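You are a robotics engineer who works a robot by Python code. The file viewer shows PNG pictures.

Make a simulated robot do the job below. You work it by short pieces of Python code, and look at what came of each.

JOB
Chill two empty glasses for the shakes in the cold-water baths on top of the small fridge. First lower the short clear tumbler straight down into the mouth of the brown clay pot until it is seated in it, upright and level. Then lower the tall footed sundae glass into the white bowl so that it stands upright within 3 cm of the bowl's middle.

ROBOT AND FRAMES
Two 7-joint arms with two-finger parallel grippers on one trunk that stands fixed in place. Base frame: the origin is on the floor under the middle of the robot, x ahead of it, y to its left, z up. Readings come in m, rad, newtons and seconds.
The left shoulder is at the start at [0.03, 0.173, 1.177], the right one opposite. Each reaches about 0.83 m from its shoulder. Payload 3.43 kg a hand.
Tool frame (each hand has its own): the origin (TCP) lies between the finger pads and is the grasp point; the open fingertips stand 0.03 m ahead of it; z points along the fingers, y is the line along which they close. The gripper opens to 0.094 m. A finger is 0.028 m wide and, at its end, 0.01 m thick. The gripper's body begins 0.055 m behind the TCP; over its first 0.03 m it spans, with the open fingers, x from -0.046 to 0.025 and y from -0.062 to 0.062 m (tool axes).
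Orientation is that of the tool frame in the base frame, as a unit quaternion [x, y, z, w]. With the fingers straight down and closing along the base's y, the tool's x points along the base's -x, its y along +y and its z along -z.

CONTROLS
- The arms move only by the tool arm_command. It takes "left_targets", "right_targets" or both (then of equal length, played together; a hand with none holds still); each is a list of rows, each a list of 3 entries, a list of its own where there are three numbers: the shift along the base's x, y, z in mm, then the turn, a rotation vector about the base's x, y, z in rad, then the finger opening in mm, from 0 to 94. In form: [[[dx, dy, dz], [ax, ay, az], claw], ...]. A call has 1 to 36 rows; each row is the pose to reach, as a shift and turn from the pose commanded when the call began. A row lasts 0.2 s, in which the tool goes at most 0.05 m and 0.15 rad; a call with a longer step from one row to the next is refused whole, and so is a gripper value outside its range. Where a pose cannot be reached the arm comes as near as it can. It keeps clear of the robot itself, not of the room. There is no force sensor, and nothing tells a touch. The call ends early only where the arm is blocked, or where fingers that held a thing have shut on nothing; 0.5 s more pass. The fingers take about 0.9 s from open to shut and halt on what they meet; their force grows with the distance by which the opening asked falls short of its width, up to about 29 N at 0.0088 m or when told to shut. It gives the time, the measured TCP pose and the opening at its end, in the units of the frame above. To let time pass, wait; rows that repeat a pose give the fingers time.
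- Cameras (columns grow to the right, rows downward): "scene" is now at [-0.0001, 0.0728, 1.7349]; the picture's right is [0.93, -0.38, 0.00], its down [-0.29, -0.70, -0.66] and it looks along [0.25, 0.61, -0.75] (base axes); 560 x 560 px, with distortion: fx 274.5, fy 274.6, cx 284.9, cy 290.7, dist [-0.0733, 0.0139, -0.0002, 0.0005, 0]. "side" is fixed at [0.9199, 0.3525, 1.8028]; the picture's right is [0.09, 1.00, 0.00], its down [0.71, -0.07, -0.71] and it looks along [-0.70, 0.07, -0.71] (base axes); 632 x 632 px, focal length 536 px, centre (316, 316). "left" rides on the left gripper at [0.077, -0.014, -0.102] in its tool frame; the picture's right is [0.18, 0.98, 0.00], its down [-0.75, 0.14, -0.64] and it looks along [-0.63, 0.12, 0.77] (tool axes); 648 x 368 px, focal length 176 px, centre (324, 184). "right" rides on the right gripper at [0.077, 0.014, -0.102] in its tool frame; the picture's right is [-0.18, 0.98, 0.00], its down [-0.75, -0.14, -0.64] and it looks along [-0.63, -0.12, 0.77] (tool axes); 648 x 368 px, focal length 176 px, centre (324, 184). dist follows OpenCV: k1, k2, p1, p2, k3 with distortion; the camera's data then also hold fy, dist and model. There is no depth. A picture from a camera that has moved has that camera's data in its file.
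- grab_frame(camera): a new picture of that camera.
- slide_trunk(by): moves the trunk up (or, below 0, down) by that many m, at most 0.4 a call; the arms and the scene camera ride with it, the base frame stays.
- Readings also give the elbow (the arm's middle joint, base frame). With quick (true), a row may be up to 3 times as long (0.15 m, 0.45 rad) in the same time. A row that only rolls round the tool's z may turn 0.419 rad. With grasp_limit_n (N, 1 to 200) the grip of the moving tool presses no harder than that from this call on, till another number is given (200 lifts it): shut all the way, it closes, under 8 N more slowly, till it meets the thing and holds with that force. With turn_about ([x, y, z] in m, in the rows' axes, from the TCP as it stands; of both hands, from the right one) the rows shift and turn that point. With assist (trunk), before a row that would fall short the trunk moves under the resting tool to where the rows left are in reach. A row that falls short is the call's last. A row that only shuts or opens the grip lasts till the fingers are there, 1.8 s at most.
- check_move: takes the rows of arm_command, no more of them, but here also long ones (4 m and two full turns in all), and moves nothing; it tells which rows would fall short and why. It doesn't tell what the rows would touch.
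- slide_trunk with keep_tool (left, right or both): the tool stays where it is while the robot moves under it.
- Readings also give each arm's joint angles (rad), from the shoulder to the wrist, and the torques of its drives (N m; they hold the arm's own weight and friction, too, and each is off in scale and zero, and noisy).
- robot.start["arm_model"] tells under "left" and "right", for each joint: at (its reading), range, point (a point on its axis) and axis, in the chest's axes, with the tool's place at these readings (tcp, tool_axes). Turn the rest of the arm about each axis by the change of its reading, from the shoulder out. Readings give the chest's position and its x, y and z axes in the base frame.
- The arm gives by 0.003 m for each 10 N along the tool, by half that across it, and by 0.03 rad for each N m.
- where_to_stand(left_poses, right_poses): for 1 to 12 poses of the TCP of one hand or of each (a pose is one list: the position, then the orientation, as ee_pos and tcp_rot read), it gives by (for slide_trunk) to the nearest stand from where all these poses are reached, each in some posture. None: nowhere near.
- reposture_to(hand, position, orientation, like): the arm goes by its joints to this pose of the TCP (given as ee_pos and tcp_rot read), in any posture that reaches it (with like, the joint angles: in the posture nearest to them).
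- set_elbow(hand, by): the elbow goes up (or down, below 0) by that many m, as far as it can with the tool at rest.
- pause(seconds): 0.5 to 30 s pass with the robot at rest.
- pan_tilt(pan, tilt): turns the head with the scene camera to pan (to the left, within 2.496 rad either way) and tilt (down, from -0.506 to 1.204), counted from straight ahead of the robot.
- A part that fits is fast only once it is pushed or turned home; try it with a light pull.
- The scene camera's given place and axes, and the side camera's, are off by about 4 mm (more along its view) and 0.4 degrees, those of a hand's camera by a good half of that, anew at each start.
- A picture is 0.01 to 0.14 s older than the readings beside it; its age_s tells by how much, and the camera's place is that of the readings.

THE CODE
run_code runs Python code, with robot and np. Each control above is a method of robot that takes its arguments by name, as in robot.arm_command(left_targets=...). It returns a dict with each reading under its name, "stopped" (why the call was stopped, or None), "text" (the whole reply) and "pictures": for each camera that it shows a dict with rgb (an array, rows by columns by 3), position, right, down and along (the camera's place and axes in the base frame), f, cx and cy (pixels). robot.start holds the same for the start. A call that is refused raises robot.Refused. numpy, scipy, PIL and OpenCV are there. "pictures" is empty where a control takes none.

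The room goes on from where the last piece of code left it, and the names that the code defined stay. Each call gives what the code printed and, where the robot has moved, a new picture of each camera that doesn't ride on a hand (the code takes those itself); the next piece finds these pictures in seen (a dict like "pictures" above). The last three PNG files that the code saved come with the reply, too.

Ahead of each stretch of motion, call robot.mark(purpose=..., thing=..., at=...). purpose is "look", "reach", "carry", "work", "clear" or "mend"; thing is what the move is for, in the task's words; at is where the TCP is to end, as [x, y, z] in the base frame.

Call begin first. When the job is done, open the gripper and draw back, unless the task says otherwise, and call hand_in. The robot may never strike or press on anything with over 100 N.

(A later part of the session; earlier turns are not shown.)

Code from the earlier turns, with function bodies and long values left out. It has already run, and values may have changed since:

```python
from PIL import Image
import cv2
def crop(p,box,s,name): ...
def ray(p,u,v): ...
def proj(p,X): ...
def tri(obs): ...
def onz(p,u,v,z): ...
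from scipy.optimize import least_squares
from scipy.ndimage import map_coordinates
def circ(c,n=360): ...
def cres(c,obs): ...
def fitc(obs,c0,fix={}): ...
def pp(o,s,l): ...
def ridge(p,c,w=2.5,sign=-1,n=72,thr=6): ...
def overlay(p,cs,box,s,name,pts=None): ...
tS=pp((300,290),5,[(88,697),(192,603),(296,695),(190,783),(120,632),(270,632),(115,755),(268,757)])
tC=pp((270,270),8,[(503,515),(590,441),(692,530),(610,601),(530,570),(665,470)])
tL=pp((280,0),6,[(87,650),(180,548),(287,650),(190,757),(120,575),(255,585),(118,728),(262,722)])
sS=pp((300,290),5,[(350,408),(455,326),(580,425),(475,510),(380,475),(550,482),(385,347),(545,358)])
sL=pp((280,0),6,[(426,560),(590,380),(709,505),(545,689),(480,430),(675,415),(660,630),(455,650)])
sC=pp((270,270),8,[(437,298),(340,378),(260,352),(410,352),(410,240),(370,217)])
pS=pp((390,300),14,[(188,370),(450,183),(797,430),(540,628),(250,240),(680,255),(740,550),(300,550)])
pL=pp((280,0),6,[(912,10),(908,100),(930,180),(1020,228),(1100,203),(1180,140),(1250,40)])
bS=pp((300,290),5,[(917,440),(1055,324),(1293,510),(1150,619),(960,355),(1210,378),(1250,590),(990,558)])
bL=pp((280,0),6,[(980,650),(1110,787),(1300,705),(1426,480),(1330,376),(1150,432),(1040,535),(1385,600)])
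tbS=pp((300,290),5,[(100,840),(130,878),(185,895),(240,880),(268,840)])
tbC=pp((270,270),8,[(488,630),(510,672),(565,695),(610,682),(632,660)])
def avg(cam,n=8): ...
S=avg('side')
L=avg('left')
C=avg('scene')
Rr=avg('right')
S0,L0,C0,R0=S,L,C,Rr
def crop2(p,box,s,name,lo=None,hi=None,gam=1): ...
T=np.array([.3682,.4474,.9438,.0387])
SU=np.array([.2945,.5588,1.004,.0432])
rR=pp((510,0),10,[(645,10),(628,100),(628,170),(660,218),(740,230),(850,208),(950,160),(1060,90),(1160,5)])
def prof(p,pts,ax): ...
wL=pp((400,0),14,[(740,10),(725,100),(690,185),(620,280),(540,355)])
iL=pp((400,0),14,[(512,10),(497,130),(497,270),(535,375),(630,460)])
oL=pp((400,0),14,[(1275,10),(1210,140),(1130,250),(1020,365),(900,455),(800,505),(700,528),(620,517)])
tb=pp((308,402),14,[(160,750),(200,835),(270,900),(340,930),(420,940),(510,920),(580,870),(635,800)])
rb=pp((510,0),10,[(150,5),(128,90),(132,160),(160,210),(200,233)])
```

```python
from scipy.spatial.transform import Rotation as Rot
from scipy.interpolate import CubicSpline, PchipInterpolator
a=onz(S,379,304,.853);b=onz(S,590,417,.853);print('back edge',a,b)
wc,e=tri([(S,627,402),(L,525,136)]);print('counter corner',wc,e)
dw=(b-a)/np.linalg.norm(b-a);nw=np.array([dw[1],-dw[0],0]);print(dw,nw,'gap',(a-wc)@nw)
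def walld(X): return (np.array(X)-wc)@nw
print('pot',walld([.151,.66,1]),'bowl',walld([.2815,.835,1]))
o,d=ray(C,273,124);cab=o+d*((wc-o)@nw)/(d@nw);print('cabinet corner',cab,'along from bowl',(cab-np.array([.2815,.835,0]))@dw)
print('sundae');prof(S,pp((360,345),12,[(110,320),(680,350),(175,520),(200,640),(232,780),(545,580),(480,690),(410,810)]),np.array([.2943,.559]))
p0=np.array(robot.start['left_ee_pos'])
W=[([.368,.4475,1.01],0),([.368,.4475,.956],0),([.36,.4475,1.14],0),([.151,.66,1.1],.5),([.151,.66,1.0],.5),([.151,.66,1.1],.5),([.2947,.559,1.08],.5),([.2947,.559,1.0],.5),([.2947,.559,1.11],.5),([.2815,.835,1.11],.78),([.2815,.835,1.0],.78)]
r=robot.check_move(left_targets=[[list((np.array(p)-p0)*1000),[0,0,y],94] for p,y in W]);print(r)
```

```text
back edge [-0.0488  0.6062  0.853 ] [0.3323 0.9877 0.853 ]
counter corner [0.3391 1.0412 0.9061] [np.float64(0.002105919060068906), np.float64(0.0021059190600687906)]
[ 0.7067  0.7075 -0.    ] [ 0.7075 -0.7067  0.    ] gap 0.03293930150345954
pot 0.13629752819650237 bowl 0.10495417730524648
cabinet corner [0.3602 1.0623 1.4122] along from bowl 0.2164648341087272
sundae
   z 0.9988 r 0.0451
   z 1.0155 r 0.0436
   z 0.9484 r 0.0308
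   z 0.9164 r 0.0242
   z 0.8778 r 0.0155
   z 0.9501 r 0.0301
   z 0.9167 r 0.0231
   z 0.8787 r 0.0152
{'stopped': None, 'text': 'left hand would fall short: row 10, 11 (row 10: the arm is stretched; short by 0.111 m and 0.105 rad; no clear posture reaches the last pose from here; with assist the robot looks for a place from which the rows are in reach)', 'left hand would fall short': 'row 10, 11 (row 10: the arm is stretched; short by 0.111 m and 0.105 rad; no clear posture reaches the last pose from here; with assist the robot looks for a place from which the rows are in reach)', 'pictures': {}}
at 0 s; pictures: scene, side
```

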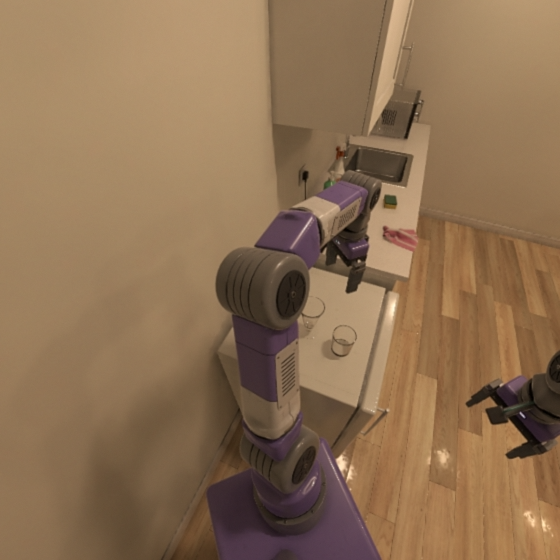

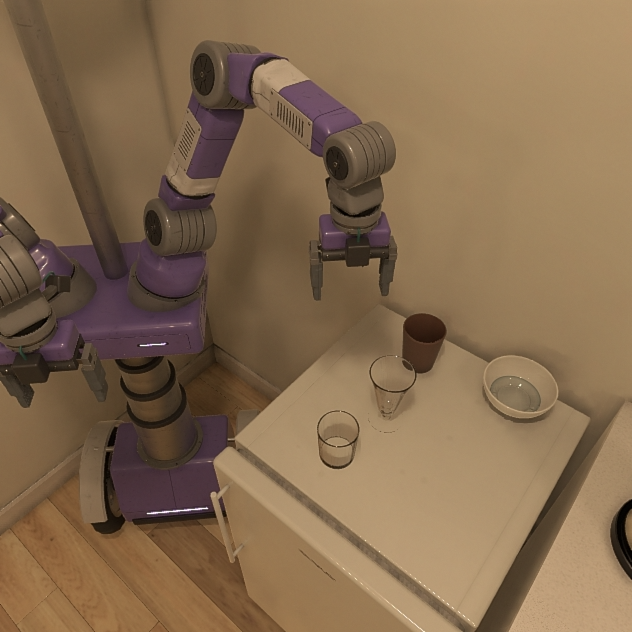

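```python
RD=Rot.from_quat([0,1,0,0])
def ori(yaw,lean=0): return Rot.from_rotvec([0,0,yaw])*Rot.from_rotvec([0,-lean,0])*RD
cmd={'p':p0.copy(),'R':Rot.from_quat(robot.start['left_tcp_rot']),'g':94}
def plan(pts,Rend=None,v=0.16,g=None,rspan=(0,1),n=None,start=None):
    st=start or cmd
    pts=np.array([st['p']]+[np.array(p,float) for p in pts])
    for _ in range(5):   # corner cutting -> flowing path
        if len(pts)>2:
            q=[pts[0]]
            for i in range(len(pts)-1):
                if i>0:q.append(.75*pts[i]+.25*pts[i+1])
                if i<len(pts)-2:q.append(.25*pts[i]+.75*pts[i+1])
            q.append(pts[-1]);pts=np.array(q)
    s=np.r_[0,np.cumsum(np.linalg.norm(np.diff(pts,axis=0),axis=1))]
    Rend=st['R'] if Rend is None else Rend
    rv=(Rend*st['R'].inv()).as_rotvec()
    if n is None: n=int(max(2,np.ceil(s[-1]/(v*.2)*1.35),np.ceil(np.linalg.norm(rv)/.12*1.35/(rspan[1]-rspan[0]))))
    t=(np.arange(n)+.5)/n;w=np.minimum(1,np.minimum(t,1-t)/.25);f=np.cumsum(w)/w.sum()
    g=st['g'] if g is None else g
    rows=[]
    for x in f:
        p=np.array([np.interp(x*s[-1],s,pts[:,k]) for k in range(3)])
        fr=np.clip((x-rspan[0])/(rspan[1]-rspan[0]),0,1)
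        rows.append([[float(a) for a in (p-st['p'])*1000],[float(a) for a in rv*fr],float(g)])
    return rows,{'p':pts[-1].copy(),'R':Rend,'g':g}
LOG=[]
def rep(r):
    LOG.append(r)
    e=(Rot.from_quat(r['left_tcp_rot'])*cmd['R'].inv()).as_rotvec()
    print('t',r['clock'],'stop',r['stopped'],'pos',np.array(r['left_ee_pos']),'err mm',(np.array(r['left_ee_pos'])-cmd['p'])*1000,'rot err',e,'gap',r['left_finger_gap'])
    print('   q',r['left_joint angles'],'tau',r['left_joint torques'],'elbow',r['left_elbow'],'chest',r['chest position'])
def go(*a,lim=None,**k):
    rows,new=plan(*a,**k)
    kw={} if lim is None else {'grasp_limit_n':lim}
    r=robot.arm_command(left_targets=rows,**kw);cmd.update(new);rep(r);return r
tg=[.368,.4476,1.0]
robot.mark(purpose='reach',thing='short clear tumbler',at=[.368,.4476,.956])
r=go([[.368,.4476,1.08],tg],ori(.35),v=.2,rspan=(0,.85))
print(r['text'])
L1=avg('left',4);S1=avg('side',4);C1=avg('scene',4);r1=r
overlay(L1,[T,SU],(124,0,648,260),3,'a.png')
```

```text
t 2.4 stop None pos [0.3691 0.4458 0.9979] err mm [ 1.1 -1.8 -2.1] rot err [-0.001   0.0059 -0.0023] gap 0.0938
   q [0.529, 0.431, -0.126, 1.827, -0.354, 0.71, -0.04] tau [-3.4, -14.44, 0.66, -5.31, 0.01, -0.3, -0.15] elbow [0.1668, 0.3497, 1.4097] chest [0.0, -0.0003, 1.1772]
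clock: 2.4
left_ee_pos: [0.3691, 0.4458, 0.9979]
left_tcp_rot: [-0.173, 0.985, 0.0, -0.003]
left_finger_gap: 0.0938
left_joint angles: [0.529, 0.431, -0.126, 1.827, -0.354, 0.71, -0.04]
left_joint torques: [-3.4, -14.44, 0.66, -5.31, 0.01, -0.3, -0.15]
left_elbow: [0.1668, 0.3497, 1.4097]
right_ee_pos: [0.4276, 0.0416, 1.1997]
right_tcp_rot: [0.0, 1.0, 0.0, 0.001]
right_finger_gap: 0.0942
right_joint angles: [-0.644, 0.585, -0.045, 1.482, -0.272, 1.29, 0.709]
right_joint torques: [-3.55, -12.1, 2.06, -5.6, 0.04, -0.01, -0.05]
right_elbow: [0.1977, -0.142, 1.4563]
left joints allow a turn about the tool's z of: [3.316, -4.189]
trunk travel left (down, up): [-0.294, 0.116]
chest position: [0.0, -0.0003, 1.1772]
chest axes: [[1.0, 0.0, -0.0001], [0.0, 1.0, -0.0001], [0.0001, 0.0001, 1.0]]
head pan, tilt: [1.182, 0.855]
at 2 s; pictures: scene, side, a.png
```

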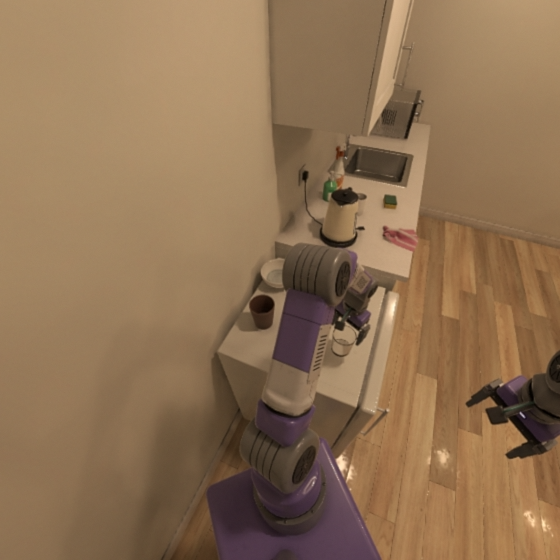

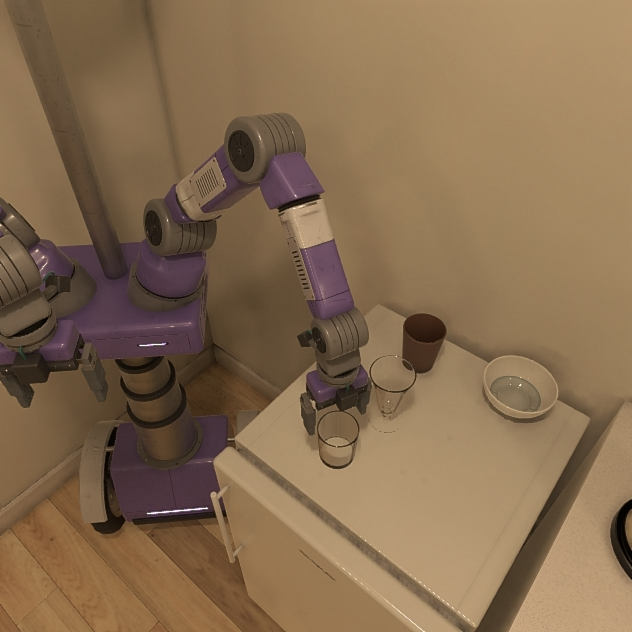

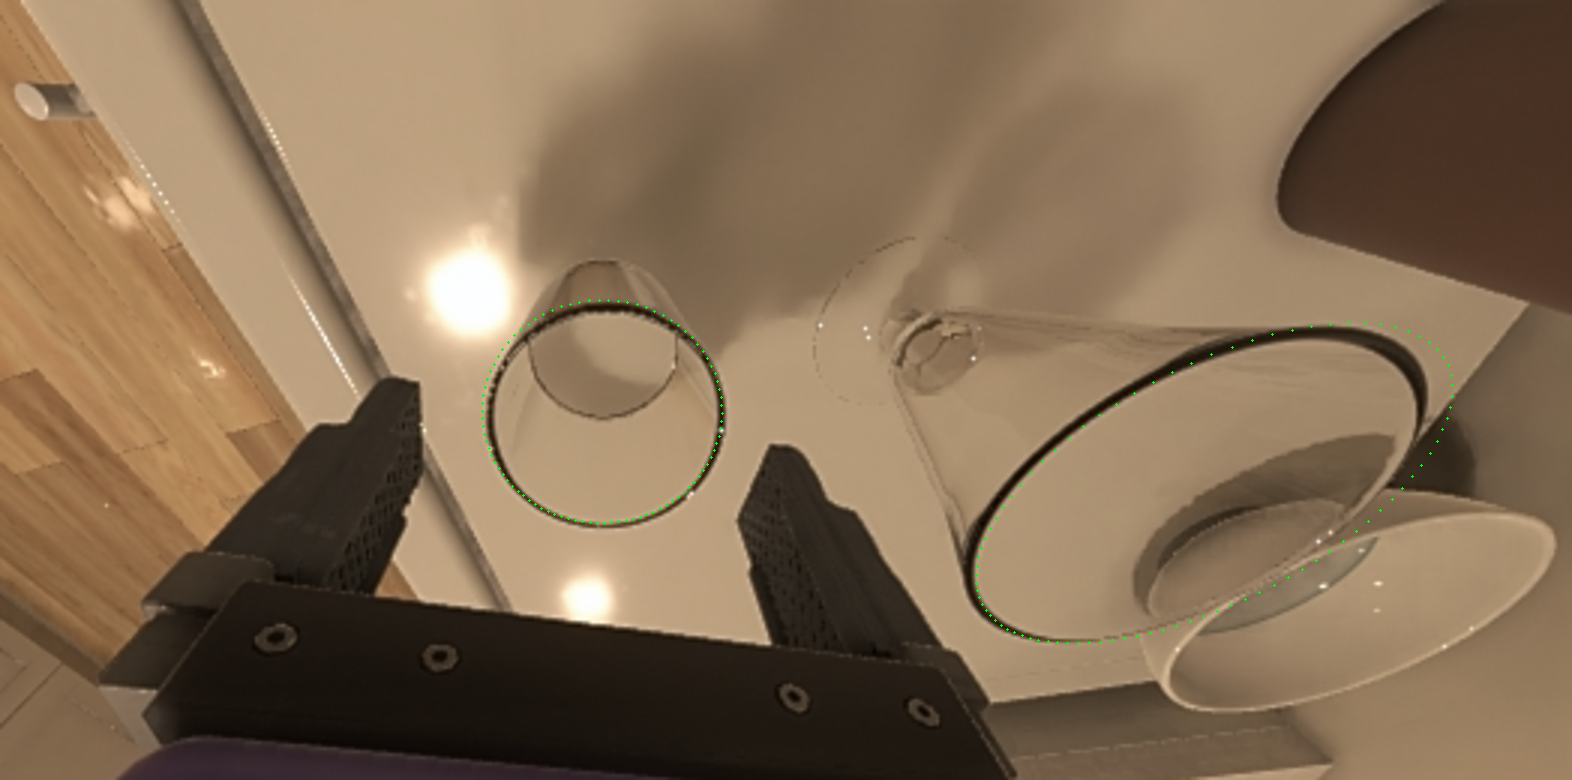

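```python
def tool(r): return np.array(r['left_ee_pos']),Rot.from_quat(r['left_tcp_rot'])
rr=robot.grab_frame(camera='left');print(rr.keys())
print({k:v for k,v in L1.items() if k not in('rgb','flt')})
if 'left' in r1['pictures']: print({k:v for k,v in r1['pictures']['left'].items() if k not in('rgb','flt')})
for p,r in [(L0,robot.start),(L1,r1)]:
    t,R=tool(r);print(R.inv().apply(p['position']-t),R.inv().apply([p['right'],p['down'],p['along']]))
t,R=tool(r1)
tips=np.array([[x,y,z] for x in(-.014,.014) for y in(-.047,.047) for z in (.03,0)])
overlay(L1,[],(180,100,460,250),5,'a.png',proj(L1,R.apply(tips)+t))
crop2(C1,(240,250,300,335),12,'b.png',gam=.7)
overlay(S1,[],(290,360,390,470),10,'c.png',proj(S1,R.apply(tips)+t))
```

```text
dict_keys(['stopped', 'text', 'taken', 'pictures'])
{'position': array([0.301 , 0.4068, 1.1019]), 'right': array([-0.5085,  0.861 ,  0.0005]), 'down': array([0.6627, 0.391 , 0.6387]), 'along': array([ 0.5498,  0.3251, -0.7695]), 'f': 175.5, 'cx': 324.0, 'cy': 184.0, 'age_s': 0.045}
[ 0.0773 -0.016  -0.1014] [[ 0.1844  0.9828  0.0008]
 [-0.7549  0.1422 -0.6402]
 [-0.6294  0.1175  0.7682]]
[ 0.0779 -0.0134 -0.1036] [[ 0.1847  0.9827  0.0016]
 [-0.7525  0.1424 -0.643 ]
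 [-0.6322  0.1175  0.7659]]
at 2 s; pictures: a.png, b.png, c.png
```

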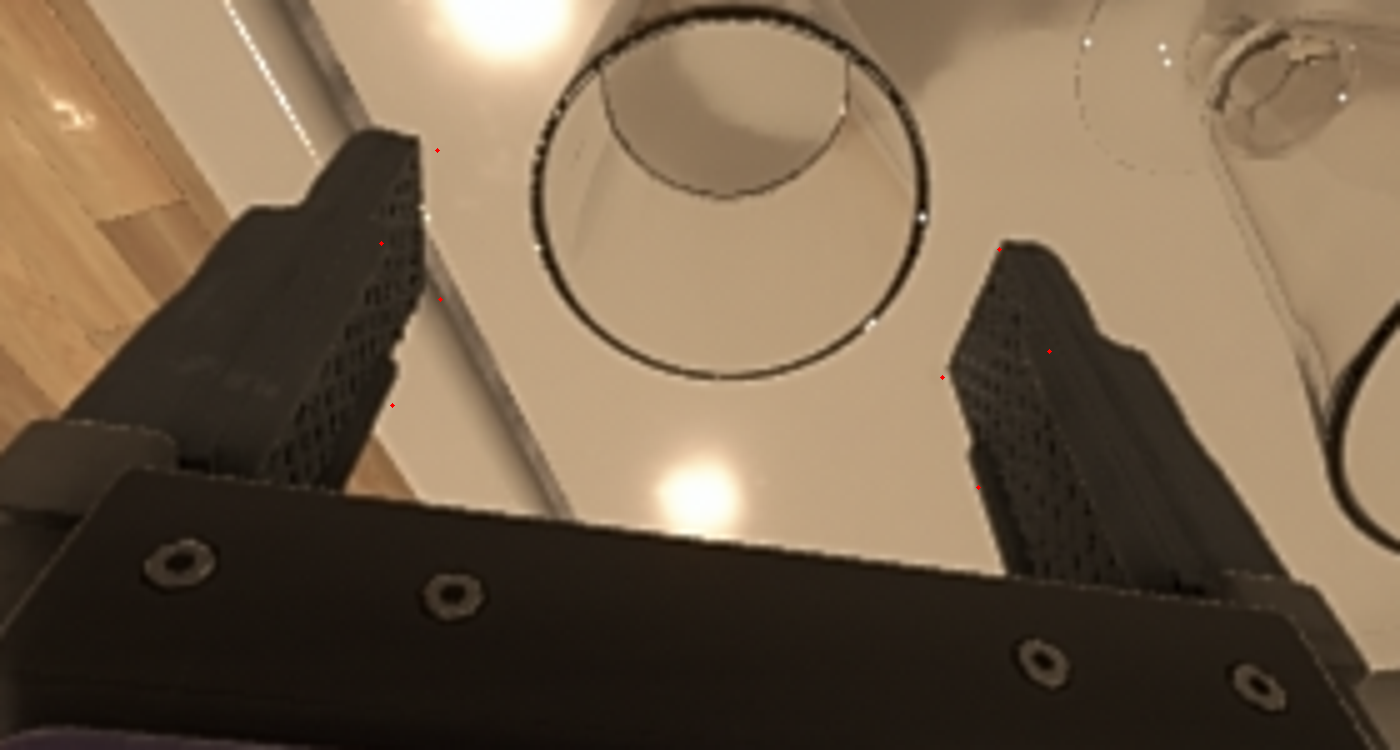

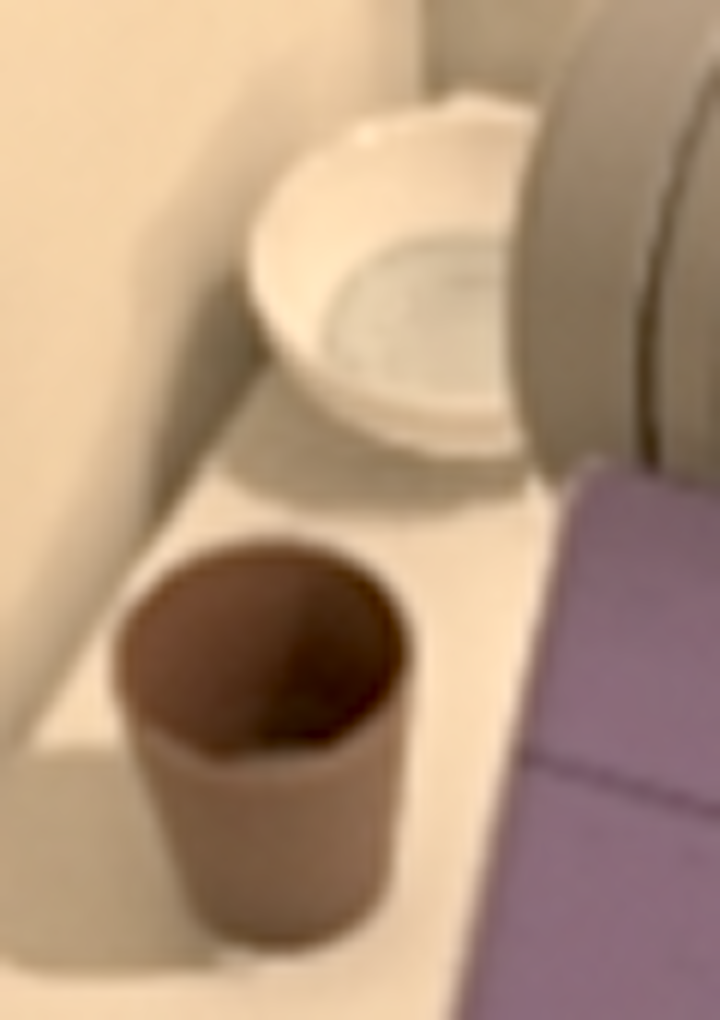

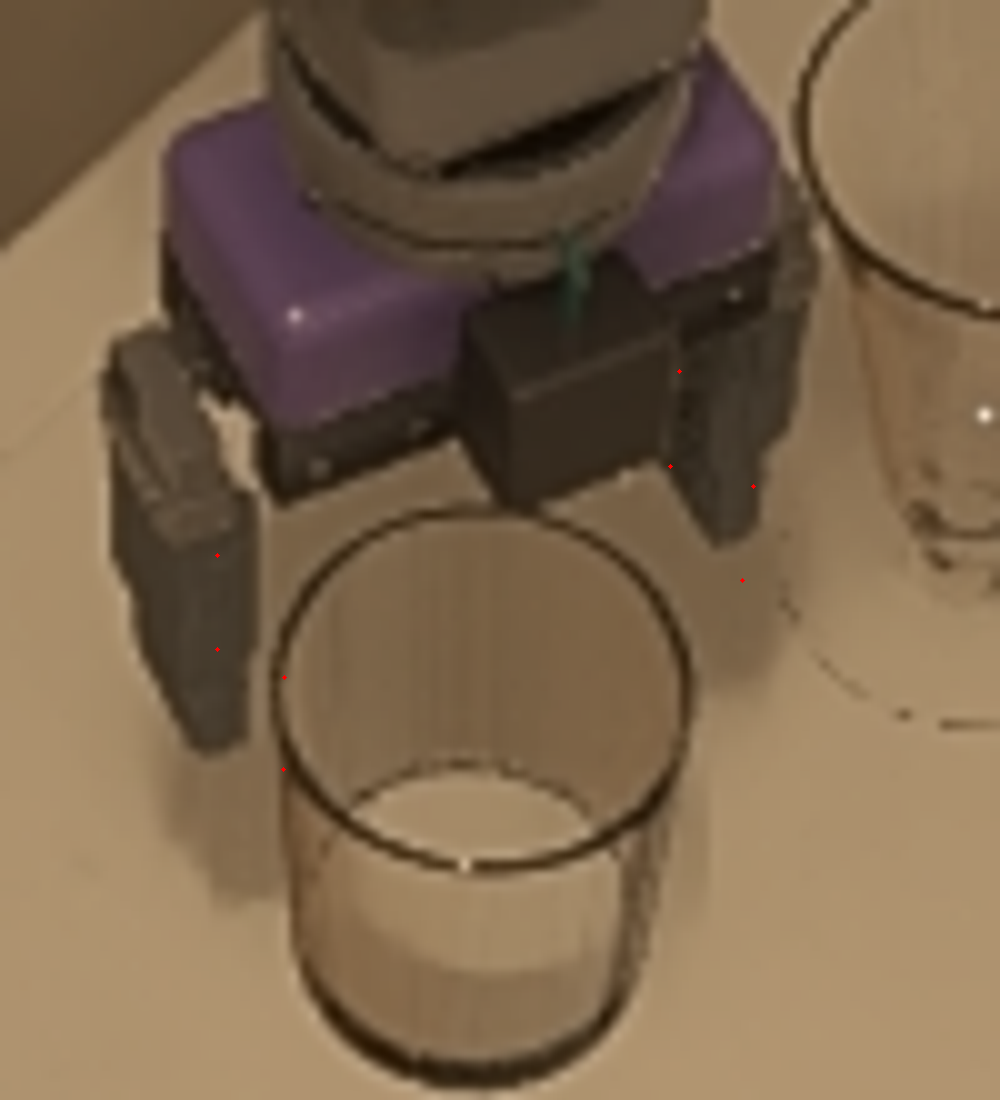

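```python
camT=np.array([.0772,-.0142,-.102]);A=np.array([[0.184,0.983,0.0],[-0.7538,0.1410,-0.6419],[-0.631,0.1177,0.7668]])
u_,s_,v_=np.linalg.svd(A);camA=u_@v_
def offs(p,o):
    q=dict(p);A=np.array([p['right'],p['down'],p['along']])
    q['position']=np.array(p['position'])+o[:3]@A
    B=Rot.from_rotvec(o[3:]@A).apply(A);q['right'],q['down'],q['along']=B;return q
def handcam(p,t,R,o):
    q=dict(p);q['position']=t+R.apply(camT);q['right'],q['down'],q['along']=R.apply(camA);return offs(q,o)
def toolfromcam(p):
    A=np.array([p['right'],p['down'],p['along']]);R=Rot.from_matrix(A.T@camA);return np.array(p['position'])-R.apply(camT),R
AM=robot.start['arm_model']['left']
def fk(q,chest=np.array([0,0,1.1772])):
    Rm=Rot.identity();tt=np.zeros(3);pts=[]
    for i in range(7):
        pt=np.array(AM['point'][i]);pts.append(Rm.apply(pt)+tt+chest)
        ax=np.array(AM['axis'][i]);Ri=Rot.from_rotvec(ax/np.linalg.norm(ax)*(q[i]-AM['at'][i]))
        tt=tt+Rm.apply(pt-Ri.apply(pt));Rm=Rm*Ri
    return Rm.apply(AM['tcp'])+tt+chest,Rm*Rot.from_matrix(np.array(AM['tool_axes']).T),np.array(pts)
for p,r in [(L0,robot.start),(L1,r1)]:
    print('read',tool(r)[0],'cam',toolfromcam(p)[0],'fk',fk(r['left_joint angles'])[0])
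fing_px=pp((180,100),5,[(418,137),(423,285),(1003,241),(949,368)])
fing_X=np.array([[.014,-.047,.03],[-.014,-.047,.03],[.014,.047,.03],[-.014,.047,.03]])
scr_px=pp((180,100),5,[(180,563),(454,595),(1043,662),(1259,687)])
I=Rot.identity();Z=np.zeros(3)
def fres(o,sx):
    c=handcam(L1,Z,I,o)
    X=np.array([[.025,-sx[0],sx[2]],[.025,-sx[1],sx[2]],[.025,sx[1],sx[2]],[.025,sx[0],sx[2]]])
    return np.r_[((proj(c,fing_X)-fing_px)/.5).ravel(),((proj(c,X)-scr_px)/.3).ravel()]
sg=np.array([.0015]*3+[.003]*3)
s=least_squares(lambda x:np.r_[fres(x[:6],x[6:]),x[:6]/sg],np.r_[np.zeros(6),.04,.02,-.062],x_scale=.001)
print(s.x,s.fun);oL0=s.x[:6].copy();sx0=s.x[6:].copy()
t1L=ridge(L1,[.370,.4485,.943,.0385],w=4,thr=15)
c1=fitc([(L1,pp((124,0),3,[(970,570),(1010,490),(1100,410),(1200,355),(1310,332),(1400,355),(1422,410),(1370,510),(1250,590),(1060,641),(990,618)]))],SU,{3:.043});print(c1)
s1L=ridge(L1,c1[0],w=4,thr=15)
t,R=tool(r1)
cam=handcam(L1,t,R,oL0)
for z in (.940,.943,.946): print(fitc([(cam,t1L)],T,{2:z}))
print(fitc([(cam,s1L)],SU,{3:.043}))
t,R=tool(robot.start);cam0=handcam(L0,t,R,oL0)
t0L=ridge(L0,T);s0L=ridge(L0,SU)
print(fitc([(cam,t1L),(cam0,t0L)],T),fitc([(cam,s1L),(cam0,s0L)],SU))
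overlay(S0,[],(300,220,410,310),10,'c.png',proj(S0,R.apply(tips)+t))
t,R=tool(r1);overlay(C1,[],(320,300,380,365),14,'b.png',proj(C1,R.apply(tips)+t))
```

```text
read [0.3134 0.4698 1.2628] cam [0.3131 0.4679 1.262 ] fk [0.3125 0.4686 1.2623]
read [0.3691 0.4458 0.9979] cam [0.3683 0.4464 0.9996] fk [0.3681 0.4451 0.9983]
[ 0.0014  0.0015  0.0036 -0.0019  0.0022 -0.0001  0.0382  0.021  -0.0628] [ 1.0075 -1.0228  0.9842  2.0668  0.2848 -1.5974 -1.6799  1.0878  0.1079
  0.1466 -0.1695 -0.2617 -0.2482  0.1123  0.1671  0.014   0.9469  0.9754
  2.3737 -0.6363  0.7416 -0.0237]
(array([0.2962, 0.5607, 1.001 , 0.043 ]), np.float64(0.9499558618539565))
(array([0.3721, 0.4522, 0.94  , 0.0382]), np.float64(0.44396588361814965))
(array([0.3708, 0.4514, 0.943 , 0.0375]), np.float64(0.44396588360810174))
(array([0.3695, 0.4506, 0.946 , 0.0368]), np.float64(0.4439658836334452))
(array([0.2991, 0.5632, 0.9976, 0.043 ]), np.float64(0.8636816685178773))
(array([0.3734, 0.453 , 0.9371, 0.0389]), np.float64(0.4175649463324655)) (array([0.2994, 0.5658, 0.9959, 0.0436]), np.float64(0.6308398279365462))
at 2 s; pictures: c.png, b.png
```

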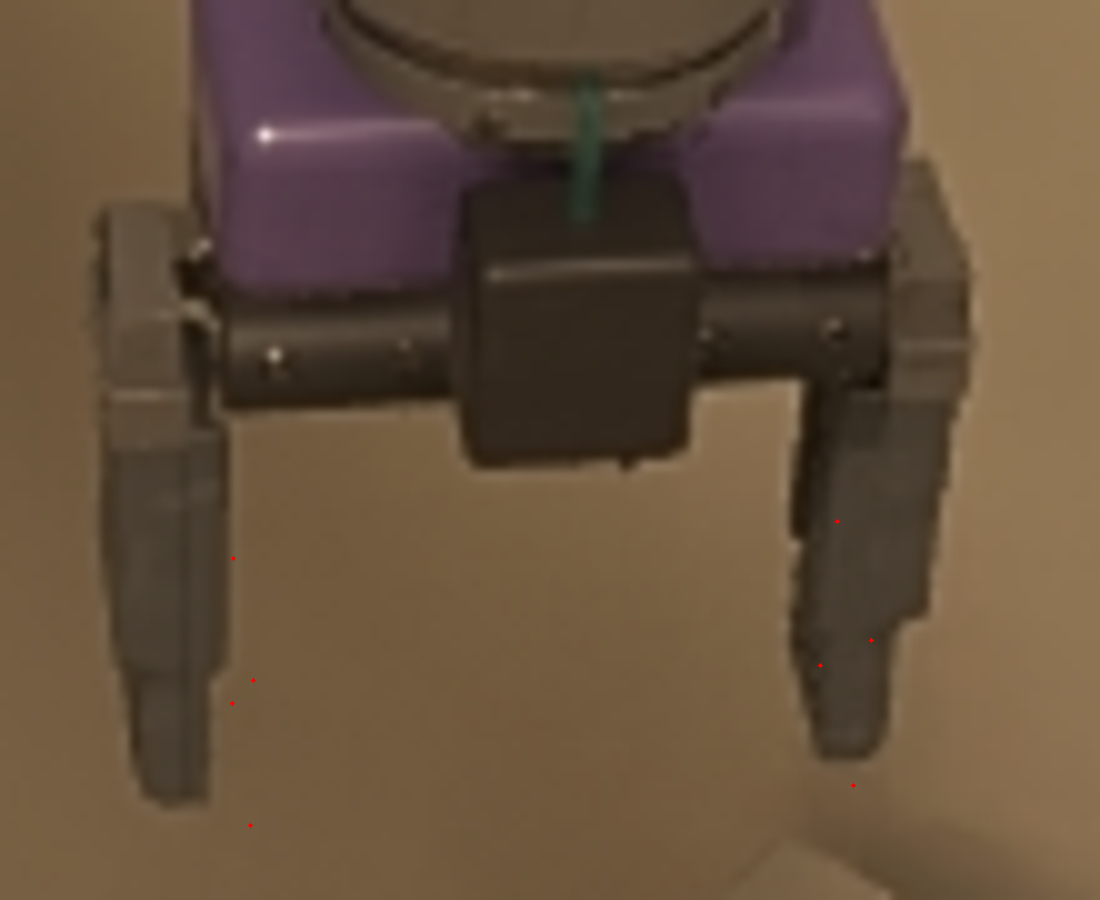

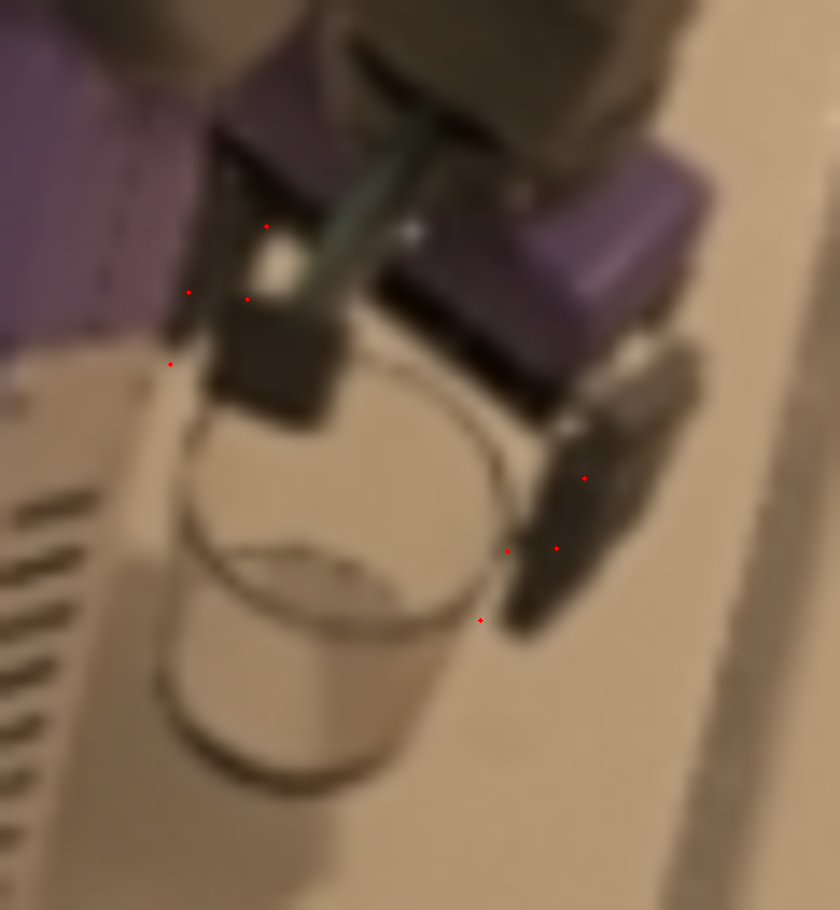

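```python
import time
def cres1(c,p,pts):
    q=proj(p,circ(c,240));tg=np.roll(q,-1,0)-np.roll(q,1,0);tg/=np.linalg.norm(tg,axis=1)[:,None]
    i=((pts[:,None]-q[None])**2).sum(2).argmin(1);d=pts-q[i]
    return d[:,0]*tg[i,1]-d[:,1]*tg[i,0]
def meanpose(p,r,cp=None):
    a,Ra=tool(r);b,Rb=toolfromcam(p);c,Rc=fk(r['left_joint angles'],np.array([0,0,r['chest position'][2]]))
    return (a+b+c)/3,Rot.concatenate([Ra,Rb,Rc]).mean()
POSES=[meanpose(L0,robot.start),meanpose(L1,r1)]
pC=pp((240,250),12,[(112,665),(150,590),(210,550),(280,537),(360,562),(405,615),(413,660)])
bC=pp((240,250),12,[(248,260),(280,180),(350,125),(270,335),(350,400),(450,425)])
bL1=pp((124,0),3,[(1160,680),(1200,710),(1300,697),(1400,665),(1500,615),(1557,540),(1500,510),(1400,525),(1300,565),(1200,625)])
OBJ={'T':T.copy(),'SU':SU.copy(),'POT':np.array([.151,.66,.9655,.0465]),'B':np.array([.2815,.835,.92,.075])}
COBS=[('T','S',ridge(S0,T)),('T','C',tC),('T',0,t0L),('T',1,t1L),('SU','S',ridge(S0,SU)),('SU','C',sC),('SU',0,s0L),('SU',1,s1L),
 ('POT','S',pS),('POT','C',pC),('POT',0,oL),('B','S',bS),('B',0,bL),('B',1,bL1),('B','C',bC)]
# fingertip corners seen by the fixed cameras: (cam, pose, sx, sy, px)
FOBS=[('S',0,-1,-1,pp((300,220),10,(208,806))),('S',0,-1,1,pp((300,220),10,(815,762))),('S',1,-1,-1,pp((290,360),10,(246,748))),('S',1,-1,1,pp((290,360),10,(712,553))),('C',1,1,-1,pp((320,300),14,(497,628))),('C',1,1,1,pp((320,300),14,(185,356)))]
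def BA(verbose=True):
    names=list(OBJ);nP=len(POSES)
    def un(x):
        i=0;o={}
        for k,n in [('S',6),('C',6),('L',6),('sx',3),('tip',3),('P',6*nP),('O',4*len(names)),('dr',len(COBS))]: o[k]=x[i:i+n];i+=n
        o['P']=o['P'].reshape(-1,6);o['O']={n:o['O'][4*j:4*j+4]+OBJ[n] for j,n in enumerate(names)}
        o['poses']=[(t+d[:3],Rot.from_rotvec(d[3:])*R) for (t,R),d in zip(POSES,o['P'])]
        o['cams']={'S':offs(S0,o['S']),'C':offs(C0,o['C'])}
        for j,(t,R) in enumerate(o['poses']):o['cams'][j]=handcam(L0,t,R,o['L'])
        return o
    def f(x):
        o=un(x);sF=np.array([.003,.003,.005,.005,.005,.005])
        res=[o['S']/sF,o['C']/sF,o['L']/(sF*.55),o['tip']/[.0005,.0003,.0008],(o['P']/np.array([.0006]*3+[.0015]*3)).ravel(),o['dr']/.0004]
        tip=np.array([.014,.047,.03])+o['tip'];c=handcam(L0,Z,I,o['L']);sx=sx0+o['sx']
        X=np.array([[.025,-sx[0],sx[2]],[.025,-sx[1],sx[2]],[.025,sx[1],sx[2]],[.025,sx[0],sx[2]]])
        res+=[((proj(c,np.sign(fing_X)*tip)-fing_px)/.5).ravel(),((proj(c,X)-scr_px)/.3).ravel()]
        for cam,j,a,b,px in FOBS:
            t,R=o['poses'][j];res.append((proj(o['cams'][cam],t+R.apply(tip*[a,b,1]))[0]-px)/.6)
        for (n,cam,pts),dr in zip(COBS,o['dr']):
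            res.append(cres1(o['O'][n]+[0,0,0,dr],o['cams'][cam],pts)/.4*min(1,np.sqrt(12/len(pts))))
        return np.concatenate(res)
    s=least_squares(f,np.zeros(24+6*nP+4*len(names)+len(COBS)),x_scale=.001,max_nfev=15)
    o=un(s.x);sd=np.sqrt(np.diag(np.linalg.pinv(s.jac.T@s.jac)))
    if verbose:
        print('cost',s.cost);[print(k,o[k]) for k in('S','C','L','tip')];print(o['P'])
        for j,n in enumerate(names):print(n,o['O'][n],'+-',sd[24+6*nP+4*j:][:4])
    return o
t_=time.time();o=BA();print(time.time()-t_)
t,R=o['poses'][1];print(t,(R*cmd['R'].inv()).as_rotvec(),'tumbler rel',o['O']['T'][:3]-t)
print(fitc([(o['cams']['S'],tb)],[0,0,.85,.035],{0:o['O']['T'][0],1:o['O']['T'][1]}),fitc([(o['cams']['C'],tbC)],[0,0,.85,.035],{0:o['O']['T'][0],1:o['O']['T'][1]}))
```

```text
Traceback (most recent call last):
  File "code10", line 10, in <module>
    POSES=[meanpose(L0,robot.start),meanpose(L1,r1)]
           ~~~~~~~~^^^^^^^^^^^^^^^^
  File "code10", line 8, in meanpose
    a,Ra=tool(r);b,Rb=toolfromcam(p);c,Rc=fk(r['left_joint angles'],np.array([0,0,r['chest position'][2]]))
                                     ^^^^
ValueError: too many values to unpack (expected 2)
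at 2 s; pictures: none, as the robot has not moved
```

```python
def meanpose(p,r,cp=None):
    a,Ra=tool(r);b,Rb=toolfromcam(p);c,Rc,_=fk(r['left_joint angles'],np.array([0,0,r['chest position'][2]]))
    return (a+b+c)/3,Rot.concatenate([Ra,Rb,Rc]).mean()
POSES=[meanpose(L0,robot.start),meanpose(L1,r1)]
pC=pp((240,250),12,[(112,665),(150,590),(210,550),(280,537),(360,562),(405,615),(413,660)])
bC=pp((240,250),12,[(248,260),(280,180),(350,125),(270,335),(350,400),(450,425)])
bL1=pp((124,0),3,[(1160,680),(1200,710),(1300,697),(1400,665),(1500,615),(1557,540),(1500,510),(1400,525),(1300,565),(1200,625)])
OBJ={'T':T.copy(),'SU':SU.copy(),'POT':np.array([.151,.66,.9655,.0465]),'B':np.array([.2815,.835,.92,.075])}
COBS=[('T','S',ridge(S0,T)),('T','C',tC),('T',0,t0L),('T',1,t1L),('SU','S',ridge(S0,SU)),('SU','C',sC),('SU',0,s0L),('SU',1,s1L),
 ('POT','S',pS),('POT','C',pC),('POT',0,oL),('B','S',bS),('B',0,bL),('B',1,bL1),('B','C',bC)]
FOBS=[('S',0,-1,-1,pp((300,220),10,(208,806))),('S',0,-1,1,pp((300,220),10,(815,762))),('S',1,-1,-1,pp((290,360),10,(246,748))),('S',1,-1,1,pp((290,360),10,(712,553))),('C',1,1,-1,pp((320,300),14,(497,628))),('C',1,1,1,pp((320,300),14,(185,356)))]
def BA(verbose=True):
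    names=list(OBJ);nP=len(POSES)
    def un(x):
        i=0;o={}
        for k,n in [('S',6),('C',6),('L',6),('sx',3),('tip',3),('P',6*nP),('O',4*len(names)),('dr',len(COBS))]: o[k]=x[i:i+n];i+=n
        o['P']=o['P'].reshape(-1,6);o['O']={n:o['O'][4*j:4*j+4]+OBJ[n] for j,n in enumerate(names)}
        o['poses']=[(t+d[:3],Rot.from_rotvec(d[3:])*R) for (t,R),d in zip(POSES,o['P'])]
        o['cams']={'S':offs(S0,o['S']),'C':offs(C0,o['C'])}
        for j,(t,R) in enumerate(o['poses']):o['cams'][j]=handcam(L0,t,R,o['L'])
        return o
    def f(x):
        o=un(x);sF=np.array([.003,.003,.005,.005,.005,.005])
        res=[o['S']/sF,o['C']/sF,o['L']/(sF*.55),o['tip']/[.0005,.0003,.0008],(o['P']/np.array([.0006]*3+[.0015]*3)).ravel(),o['dr']/.0004]
        tip=np.array([.014,.047,.03])+o['tip'];c=handcam(L0,Z,I,o['L']);sx=sx0+o['sx']
        X=np.array([[.025,-sx[0],sx[2]],[.025,-sx[1],sx[2]],[.025,sx[1],sx[2]],[.025,sx[0],sx[2]]])
        res+=[((proj(c,np.sign(fing_X)*tip)-fing_px)/.5).ravel(),((proj(c,X)-scr_px)/.3).ravel()]
        for cam,j,a,b,px in FOBS:
            t,R=o['poses'][j];res.append((proj(o['cams'][cam],t+R.apply(tip*[a,b,1]))[0]-px)/.6)
        for (n,cam,pts),dr in zip(COBS,o['dr']):
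            res.append(cres1(o['O'][n]+[0,0,0,dr],o['cams'][cam],pts)/.4*min(1,np.sqrt(12/len(pts))))
        return np.concatenate(res)
    s=least_squares(f,np.zeros(24+6*nP+4*len(names)+len(COBS)),x_scale=.001,max_nfev=20)
    o=un(s.x);sd=np.sqrt(np.diag(np.linalg.pinv(s.jac.T@s.jac)))
    if verbose:
        print('cost',s.cost);[print(k,o[k]) for k in('S','C','L','tip')];print(o['P'])
        for j,n in enumerate(names):print(n,o['O'][n],'+-',sd[24+6*nP+4*j:][:4])
    return o
t_=time.time();o=BA();print(time.time()-t_)
t,R=o['poses'][1];print(t,(R*cmd['R'].inv()).as_rotvec(),'tumbler rel',o['O']['T'][:3]-t)
print(fitc([(o['cams']['S'],tb)],[0,0,.85,.035],{0:o['O']['T'][0],1:o['O']['T'][1]}),fitc([(o['cams']['C'],tbC)],[0,0,.85,.035],{0:o['O']['T'][0],1:o['O']['T'][1]}))
```

```text
cost 103.22604946760924
S [ 0.0038 -0.0006  0.0053 -0.0053  0.0022 -0.0001]
C [-0.0004  0.0004  0.0013  0.0004 -0.001   0.0054]
L [ 0.0013  0.002   0.0017 -0.0006  0.0033  0.0004]
tip [-0.0004  0.0007  0.0001]
[[ 0.0002 -0.0001 -0.      0.0009  0.      0.0009]
 [-0.0001 -0.0001  0.0001 -0.      0.0002 -0.0009]]
T [0.3714 0.4523 0.9403 0.0388] +- [0.0006 0.0006 0.0012 0.0003]
SU [0.2977 0.5644 0.9991 0.0435] +- [0.0006 0.0007 0.0011 0.0003]
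POT [0.1524 0.6672 0.9597 0.0461] +- [0.001  0.0011 0.0016 0.0005]
B [0.2845 0.8413 0.9181 0.0752] +- [0.001  0.0015 0.0015 0.0004]
2.4043283462524414
[0.3684 0.4457 0.9987] [-0.0015  0.005  -0.0028] tumbler rel [ 0.0031  0.0066 -0.0584]
(array([0.3714, 0.4523, 0.8525, 0.0347]), np.float64(0.15814024023391735)) (array([0.3714, 0.4523, 0.8452, 0.0329]), np.float64(0.3488727197938743))
at 2 s; pictures: none, as the robot has not moved
```

```python
b=cmd['p']+[.003,.0063,0]
robot.mark(purpose='reach',thing='short clear tumbler',at=[.3714,.4522,.954])
r2=go([b+[0,0,-.012],b+[0,0,-.0447]],v=.07)
L2=avg('left',4)
t,R=meanpose(L2,r2);print(t)
cam=handcam(L2,t,R,o['L']);t2L=ridge(cam,o['O']['T'],w=4,thr=15)
c,e=fitc([(cam,t2L)],o['O']['T'],{3:o['O']['T'][3]+o['dr'][3]});print(c,e,len(t2L),'in tool',R.inv().apply(c[:3]-t))
overlay(cam,[o['O']['T']],(180,70,460,250),5,'a.png',t2L)
```

```text
t 3.8 stop None pos [0.3701 0.4531 0.9554] err mm [-0.9 -0.8  0.1] rot err [-0.001   0.0059 -0.0023] gap 0.0938
   q [0.562, 0.538, -0.136, 1.798, -0.356, 0.623, -0.052] tau [-3.67, -14.6, 1.01, -4.77, 0.04, -0.3, -0.15] elbow [0.1916, 0.3635, 1.3846] chest [-0.0001, -0.0004, 1.1772]
[0.3705 0.4531 0.9553]
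[0.3707 0.452  0.9409 0.0387] 0.5915015505833672 72 in tool [ 0.0001 -0.0012  0.0144]
at 4 s; pictures: scene, side, a.png
```

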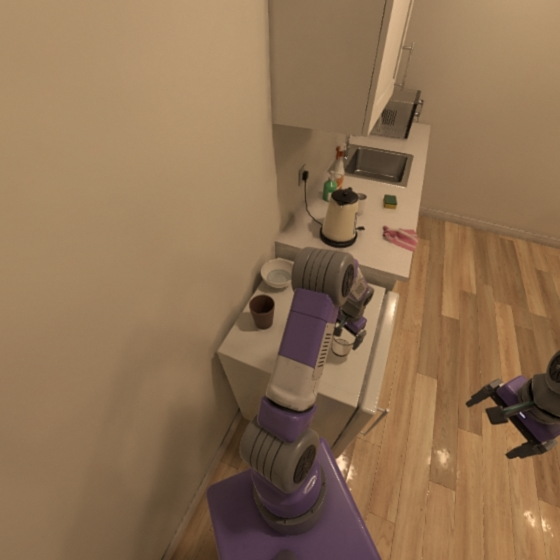

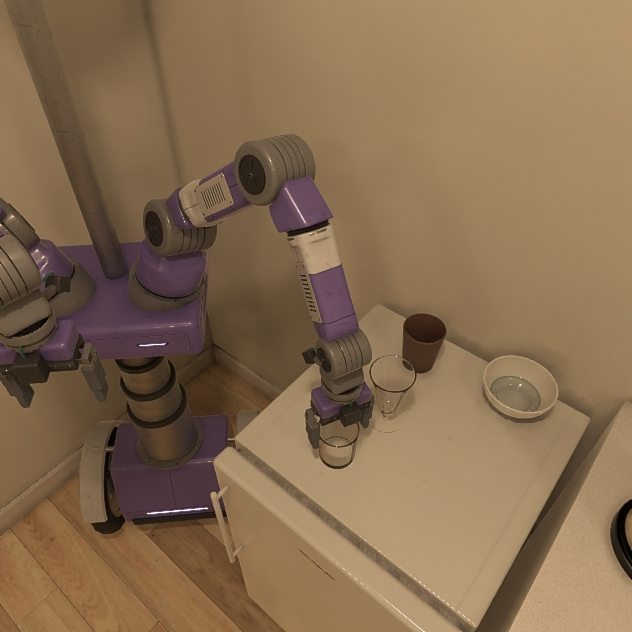

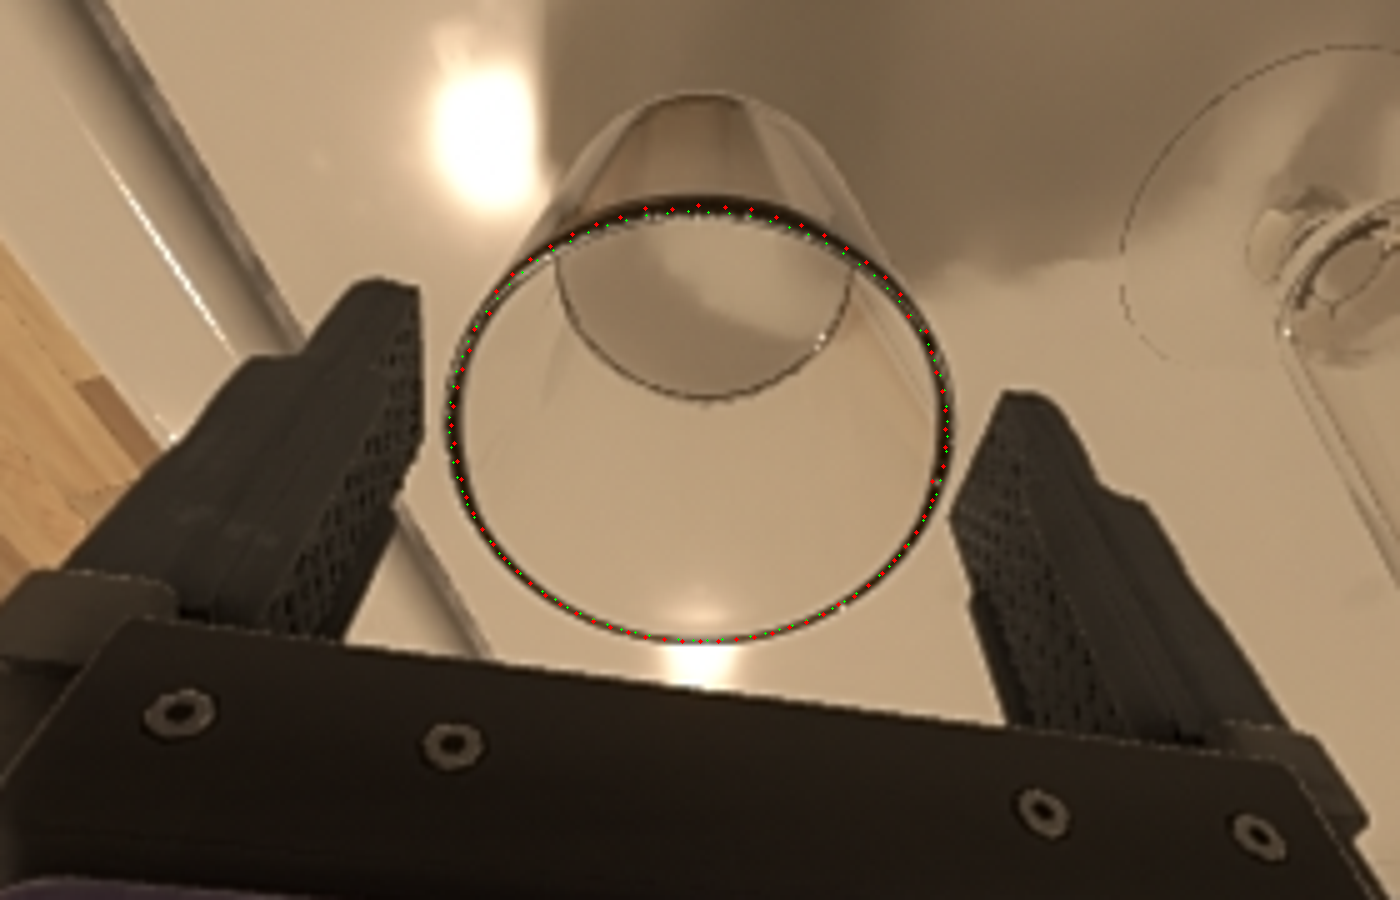

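```python
def grip(g,lim=None):
    kw={} if lim is None else {'grasp_limit_n':lim}
    r=robot.arm_command(left_targets=[[[0,0,0],[0,0,0],g]],**kw);cmd['g']=g;rep(r);return r
r3=grip(0,16)
L3=avg('left',4)
t,R=meanpose(L3,r3);print(t)
cam=handcam(L3,t,R,o['L']);t3L=ridge(cam,o['O']['T'],w=4,thr=15)
c,e=fitc([(cam,t3L)],o['O']['T'],{3:.0387});print(c,e,len(t3L),'in tool',R.inv().apply(c[:3]-t))
overlay(cam,[c,[c[0],c[1],.8505,.035]],(180,70,460,250),5,'a.png')
POSES.append(meanpose(L2,r2));COBS.append(('T',2,t2L));o=BA()
```

```text
t 5.2 stop None pos [0.37   0.4531 0.9552] err mm [-1.  -0.8 -0.1] rot err [-0.001   0.0059 -0.0003] gap 0.0797
   q [0.562, 0.538, -0.136, 1.799, -0.356, 0.621, -0.052] tau [-4.04, -15.09, 1.11, -5.16, 0.07, -0.14, -0.11] elbow [0.1916, 0.3635, 1.3846] chest [-0.0001, -0.0004, 1.1772]
[0.3704 0.4531 0.9551]
[0.3702 0.4529 0.9413 0.0387] 0.7023293168861057 64 in tool [ 0.0002 -0.0001  0.0138]
cost 115.66770942871344
S [ 0.0037 -0.0004  0.0054 -0.0051  0.0023  0.0001]
C [-0.0004  0.0003  0.0012  0.0003 -0.0011  0.0054]
L [0.0013 0.0022 0.0018 0.0006 0.0033 0.0005]
tip [-0.0004  0.0006  0.0001]
[[ 0.0003 -0.0001 -0.      0.0008 -0.0002  0.0009]
 [-0.0003 -0.0001  0.0001  0.0001  0.     -0.0008]
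 [ 0.0001  0.      0.     -0.0003  0.0007 -0.    ]]
T [0.3712 0.4523 0.9401 0.0388] +- [0.0005 0.0005 0.0011 0.0003]
SU [0.2976 0.5644 0.999  0.0435] +- [0.0005 0.0006 0.0011 0.0003]
POT [0.1522 0.6673 0.9596 0.0461] +- [0.0009 0.001  0.0016 0.0005]
B [0.2843 0.8415 0.9178 0.0753] +- [0.0009 0.0014 0.0015 0.0004]
at 5 s; pictures: scene, side, a.png
```

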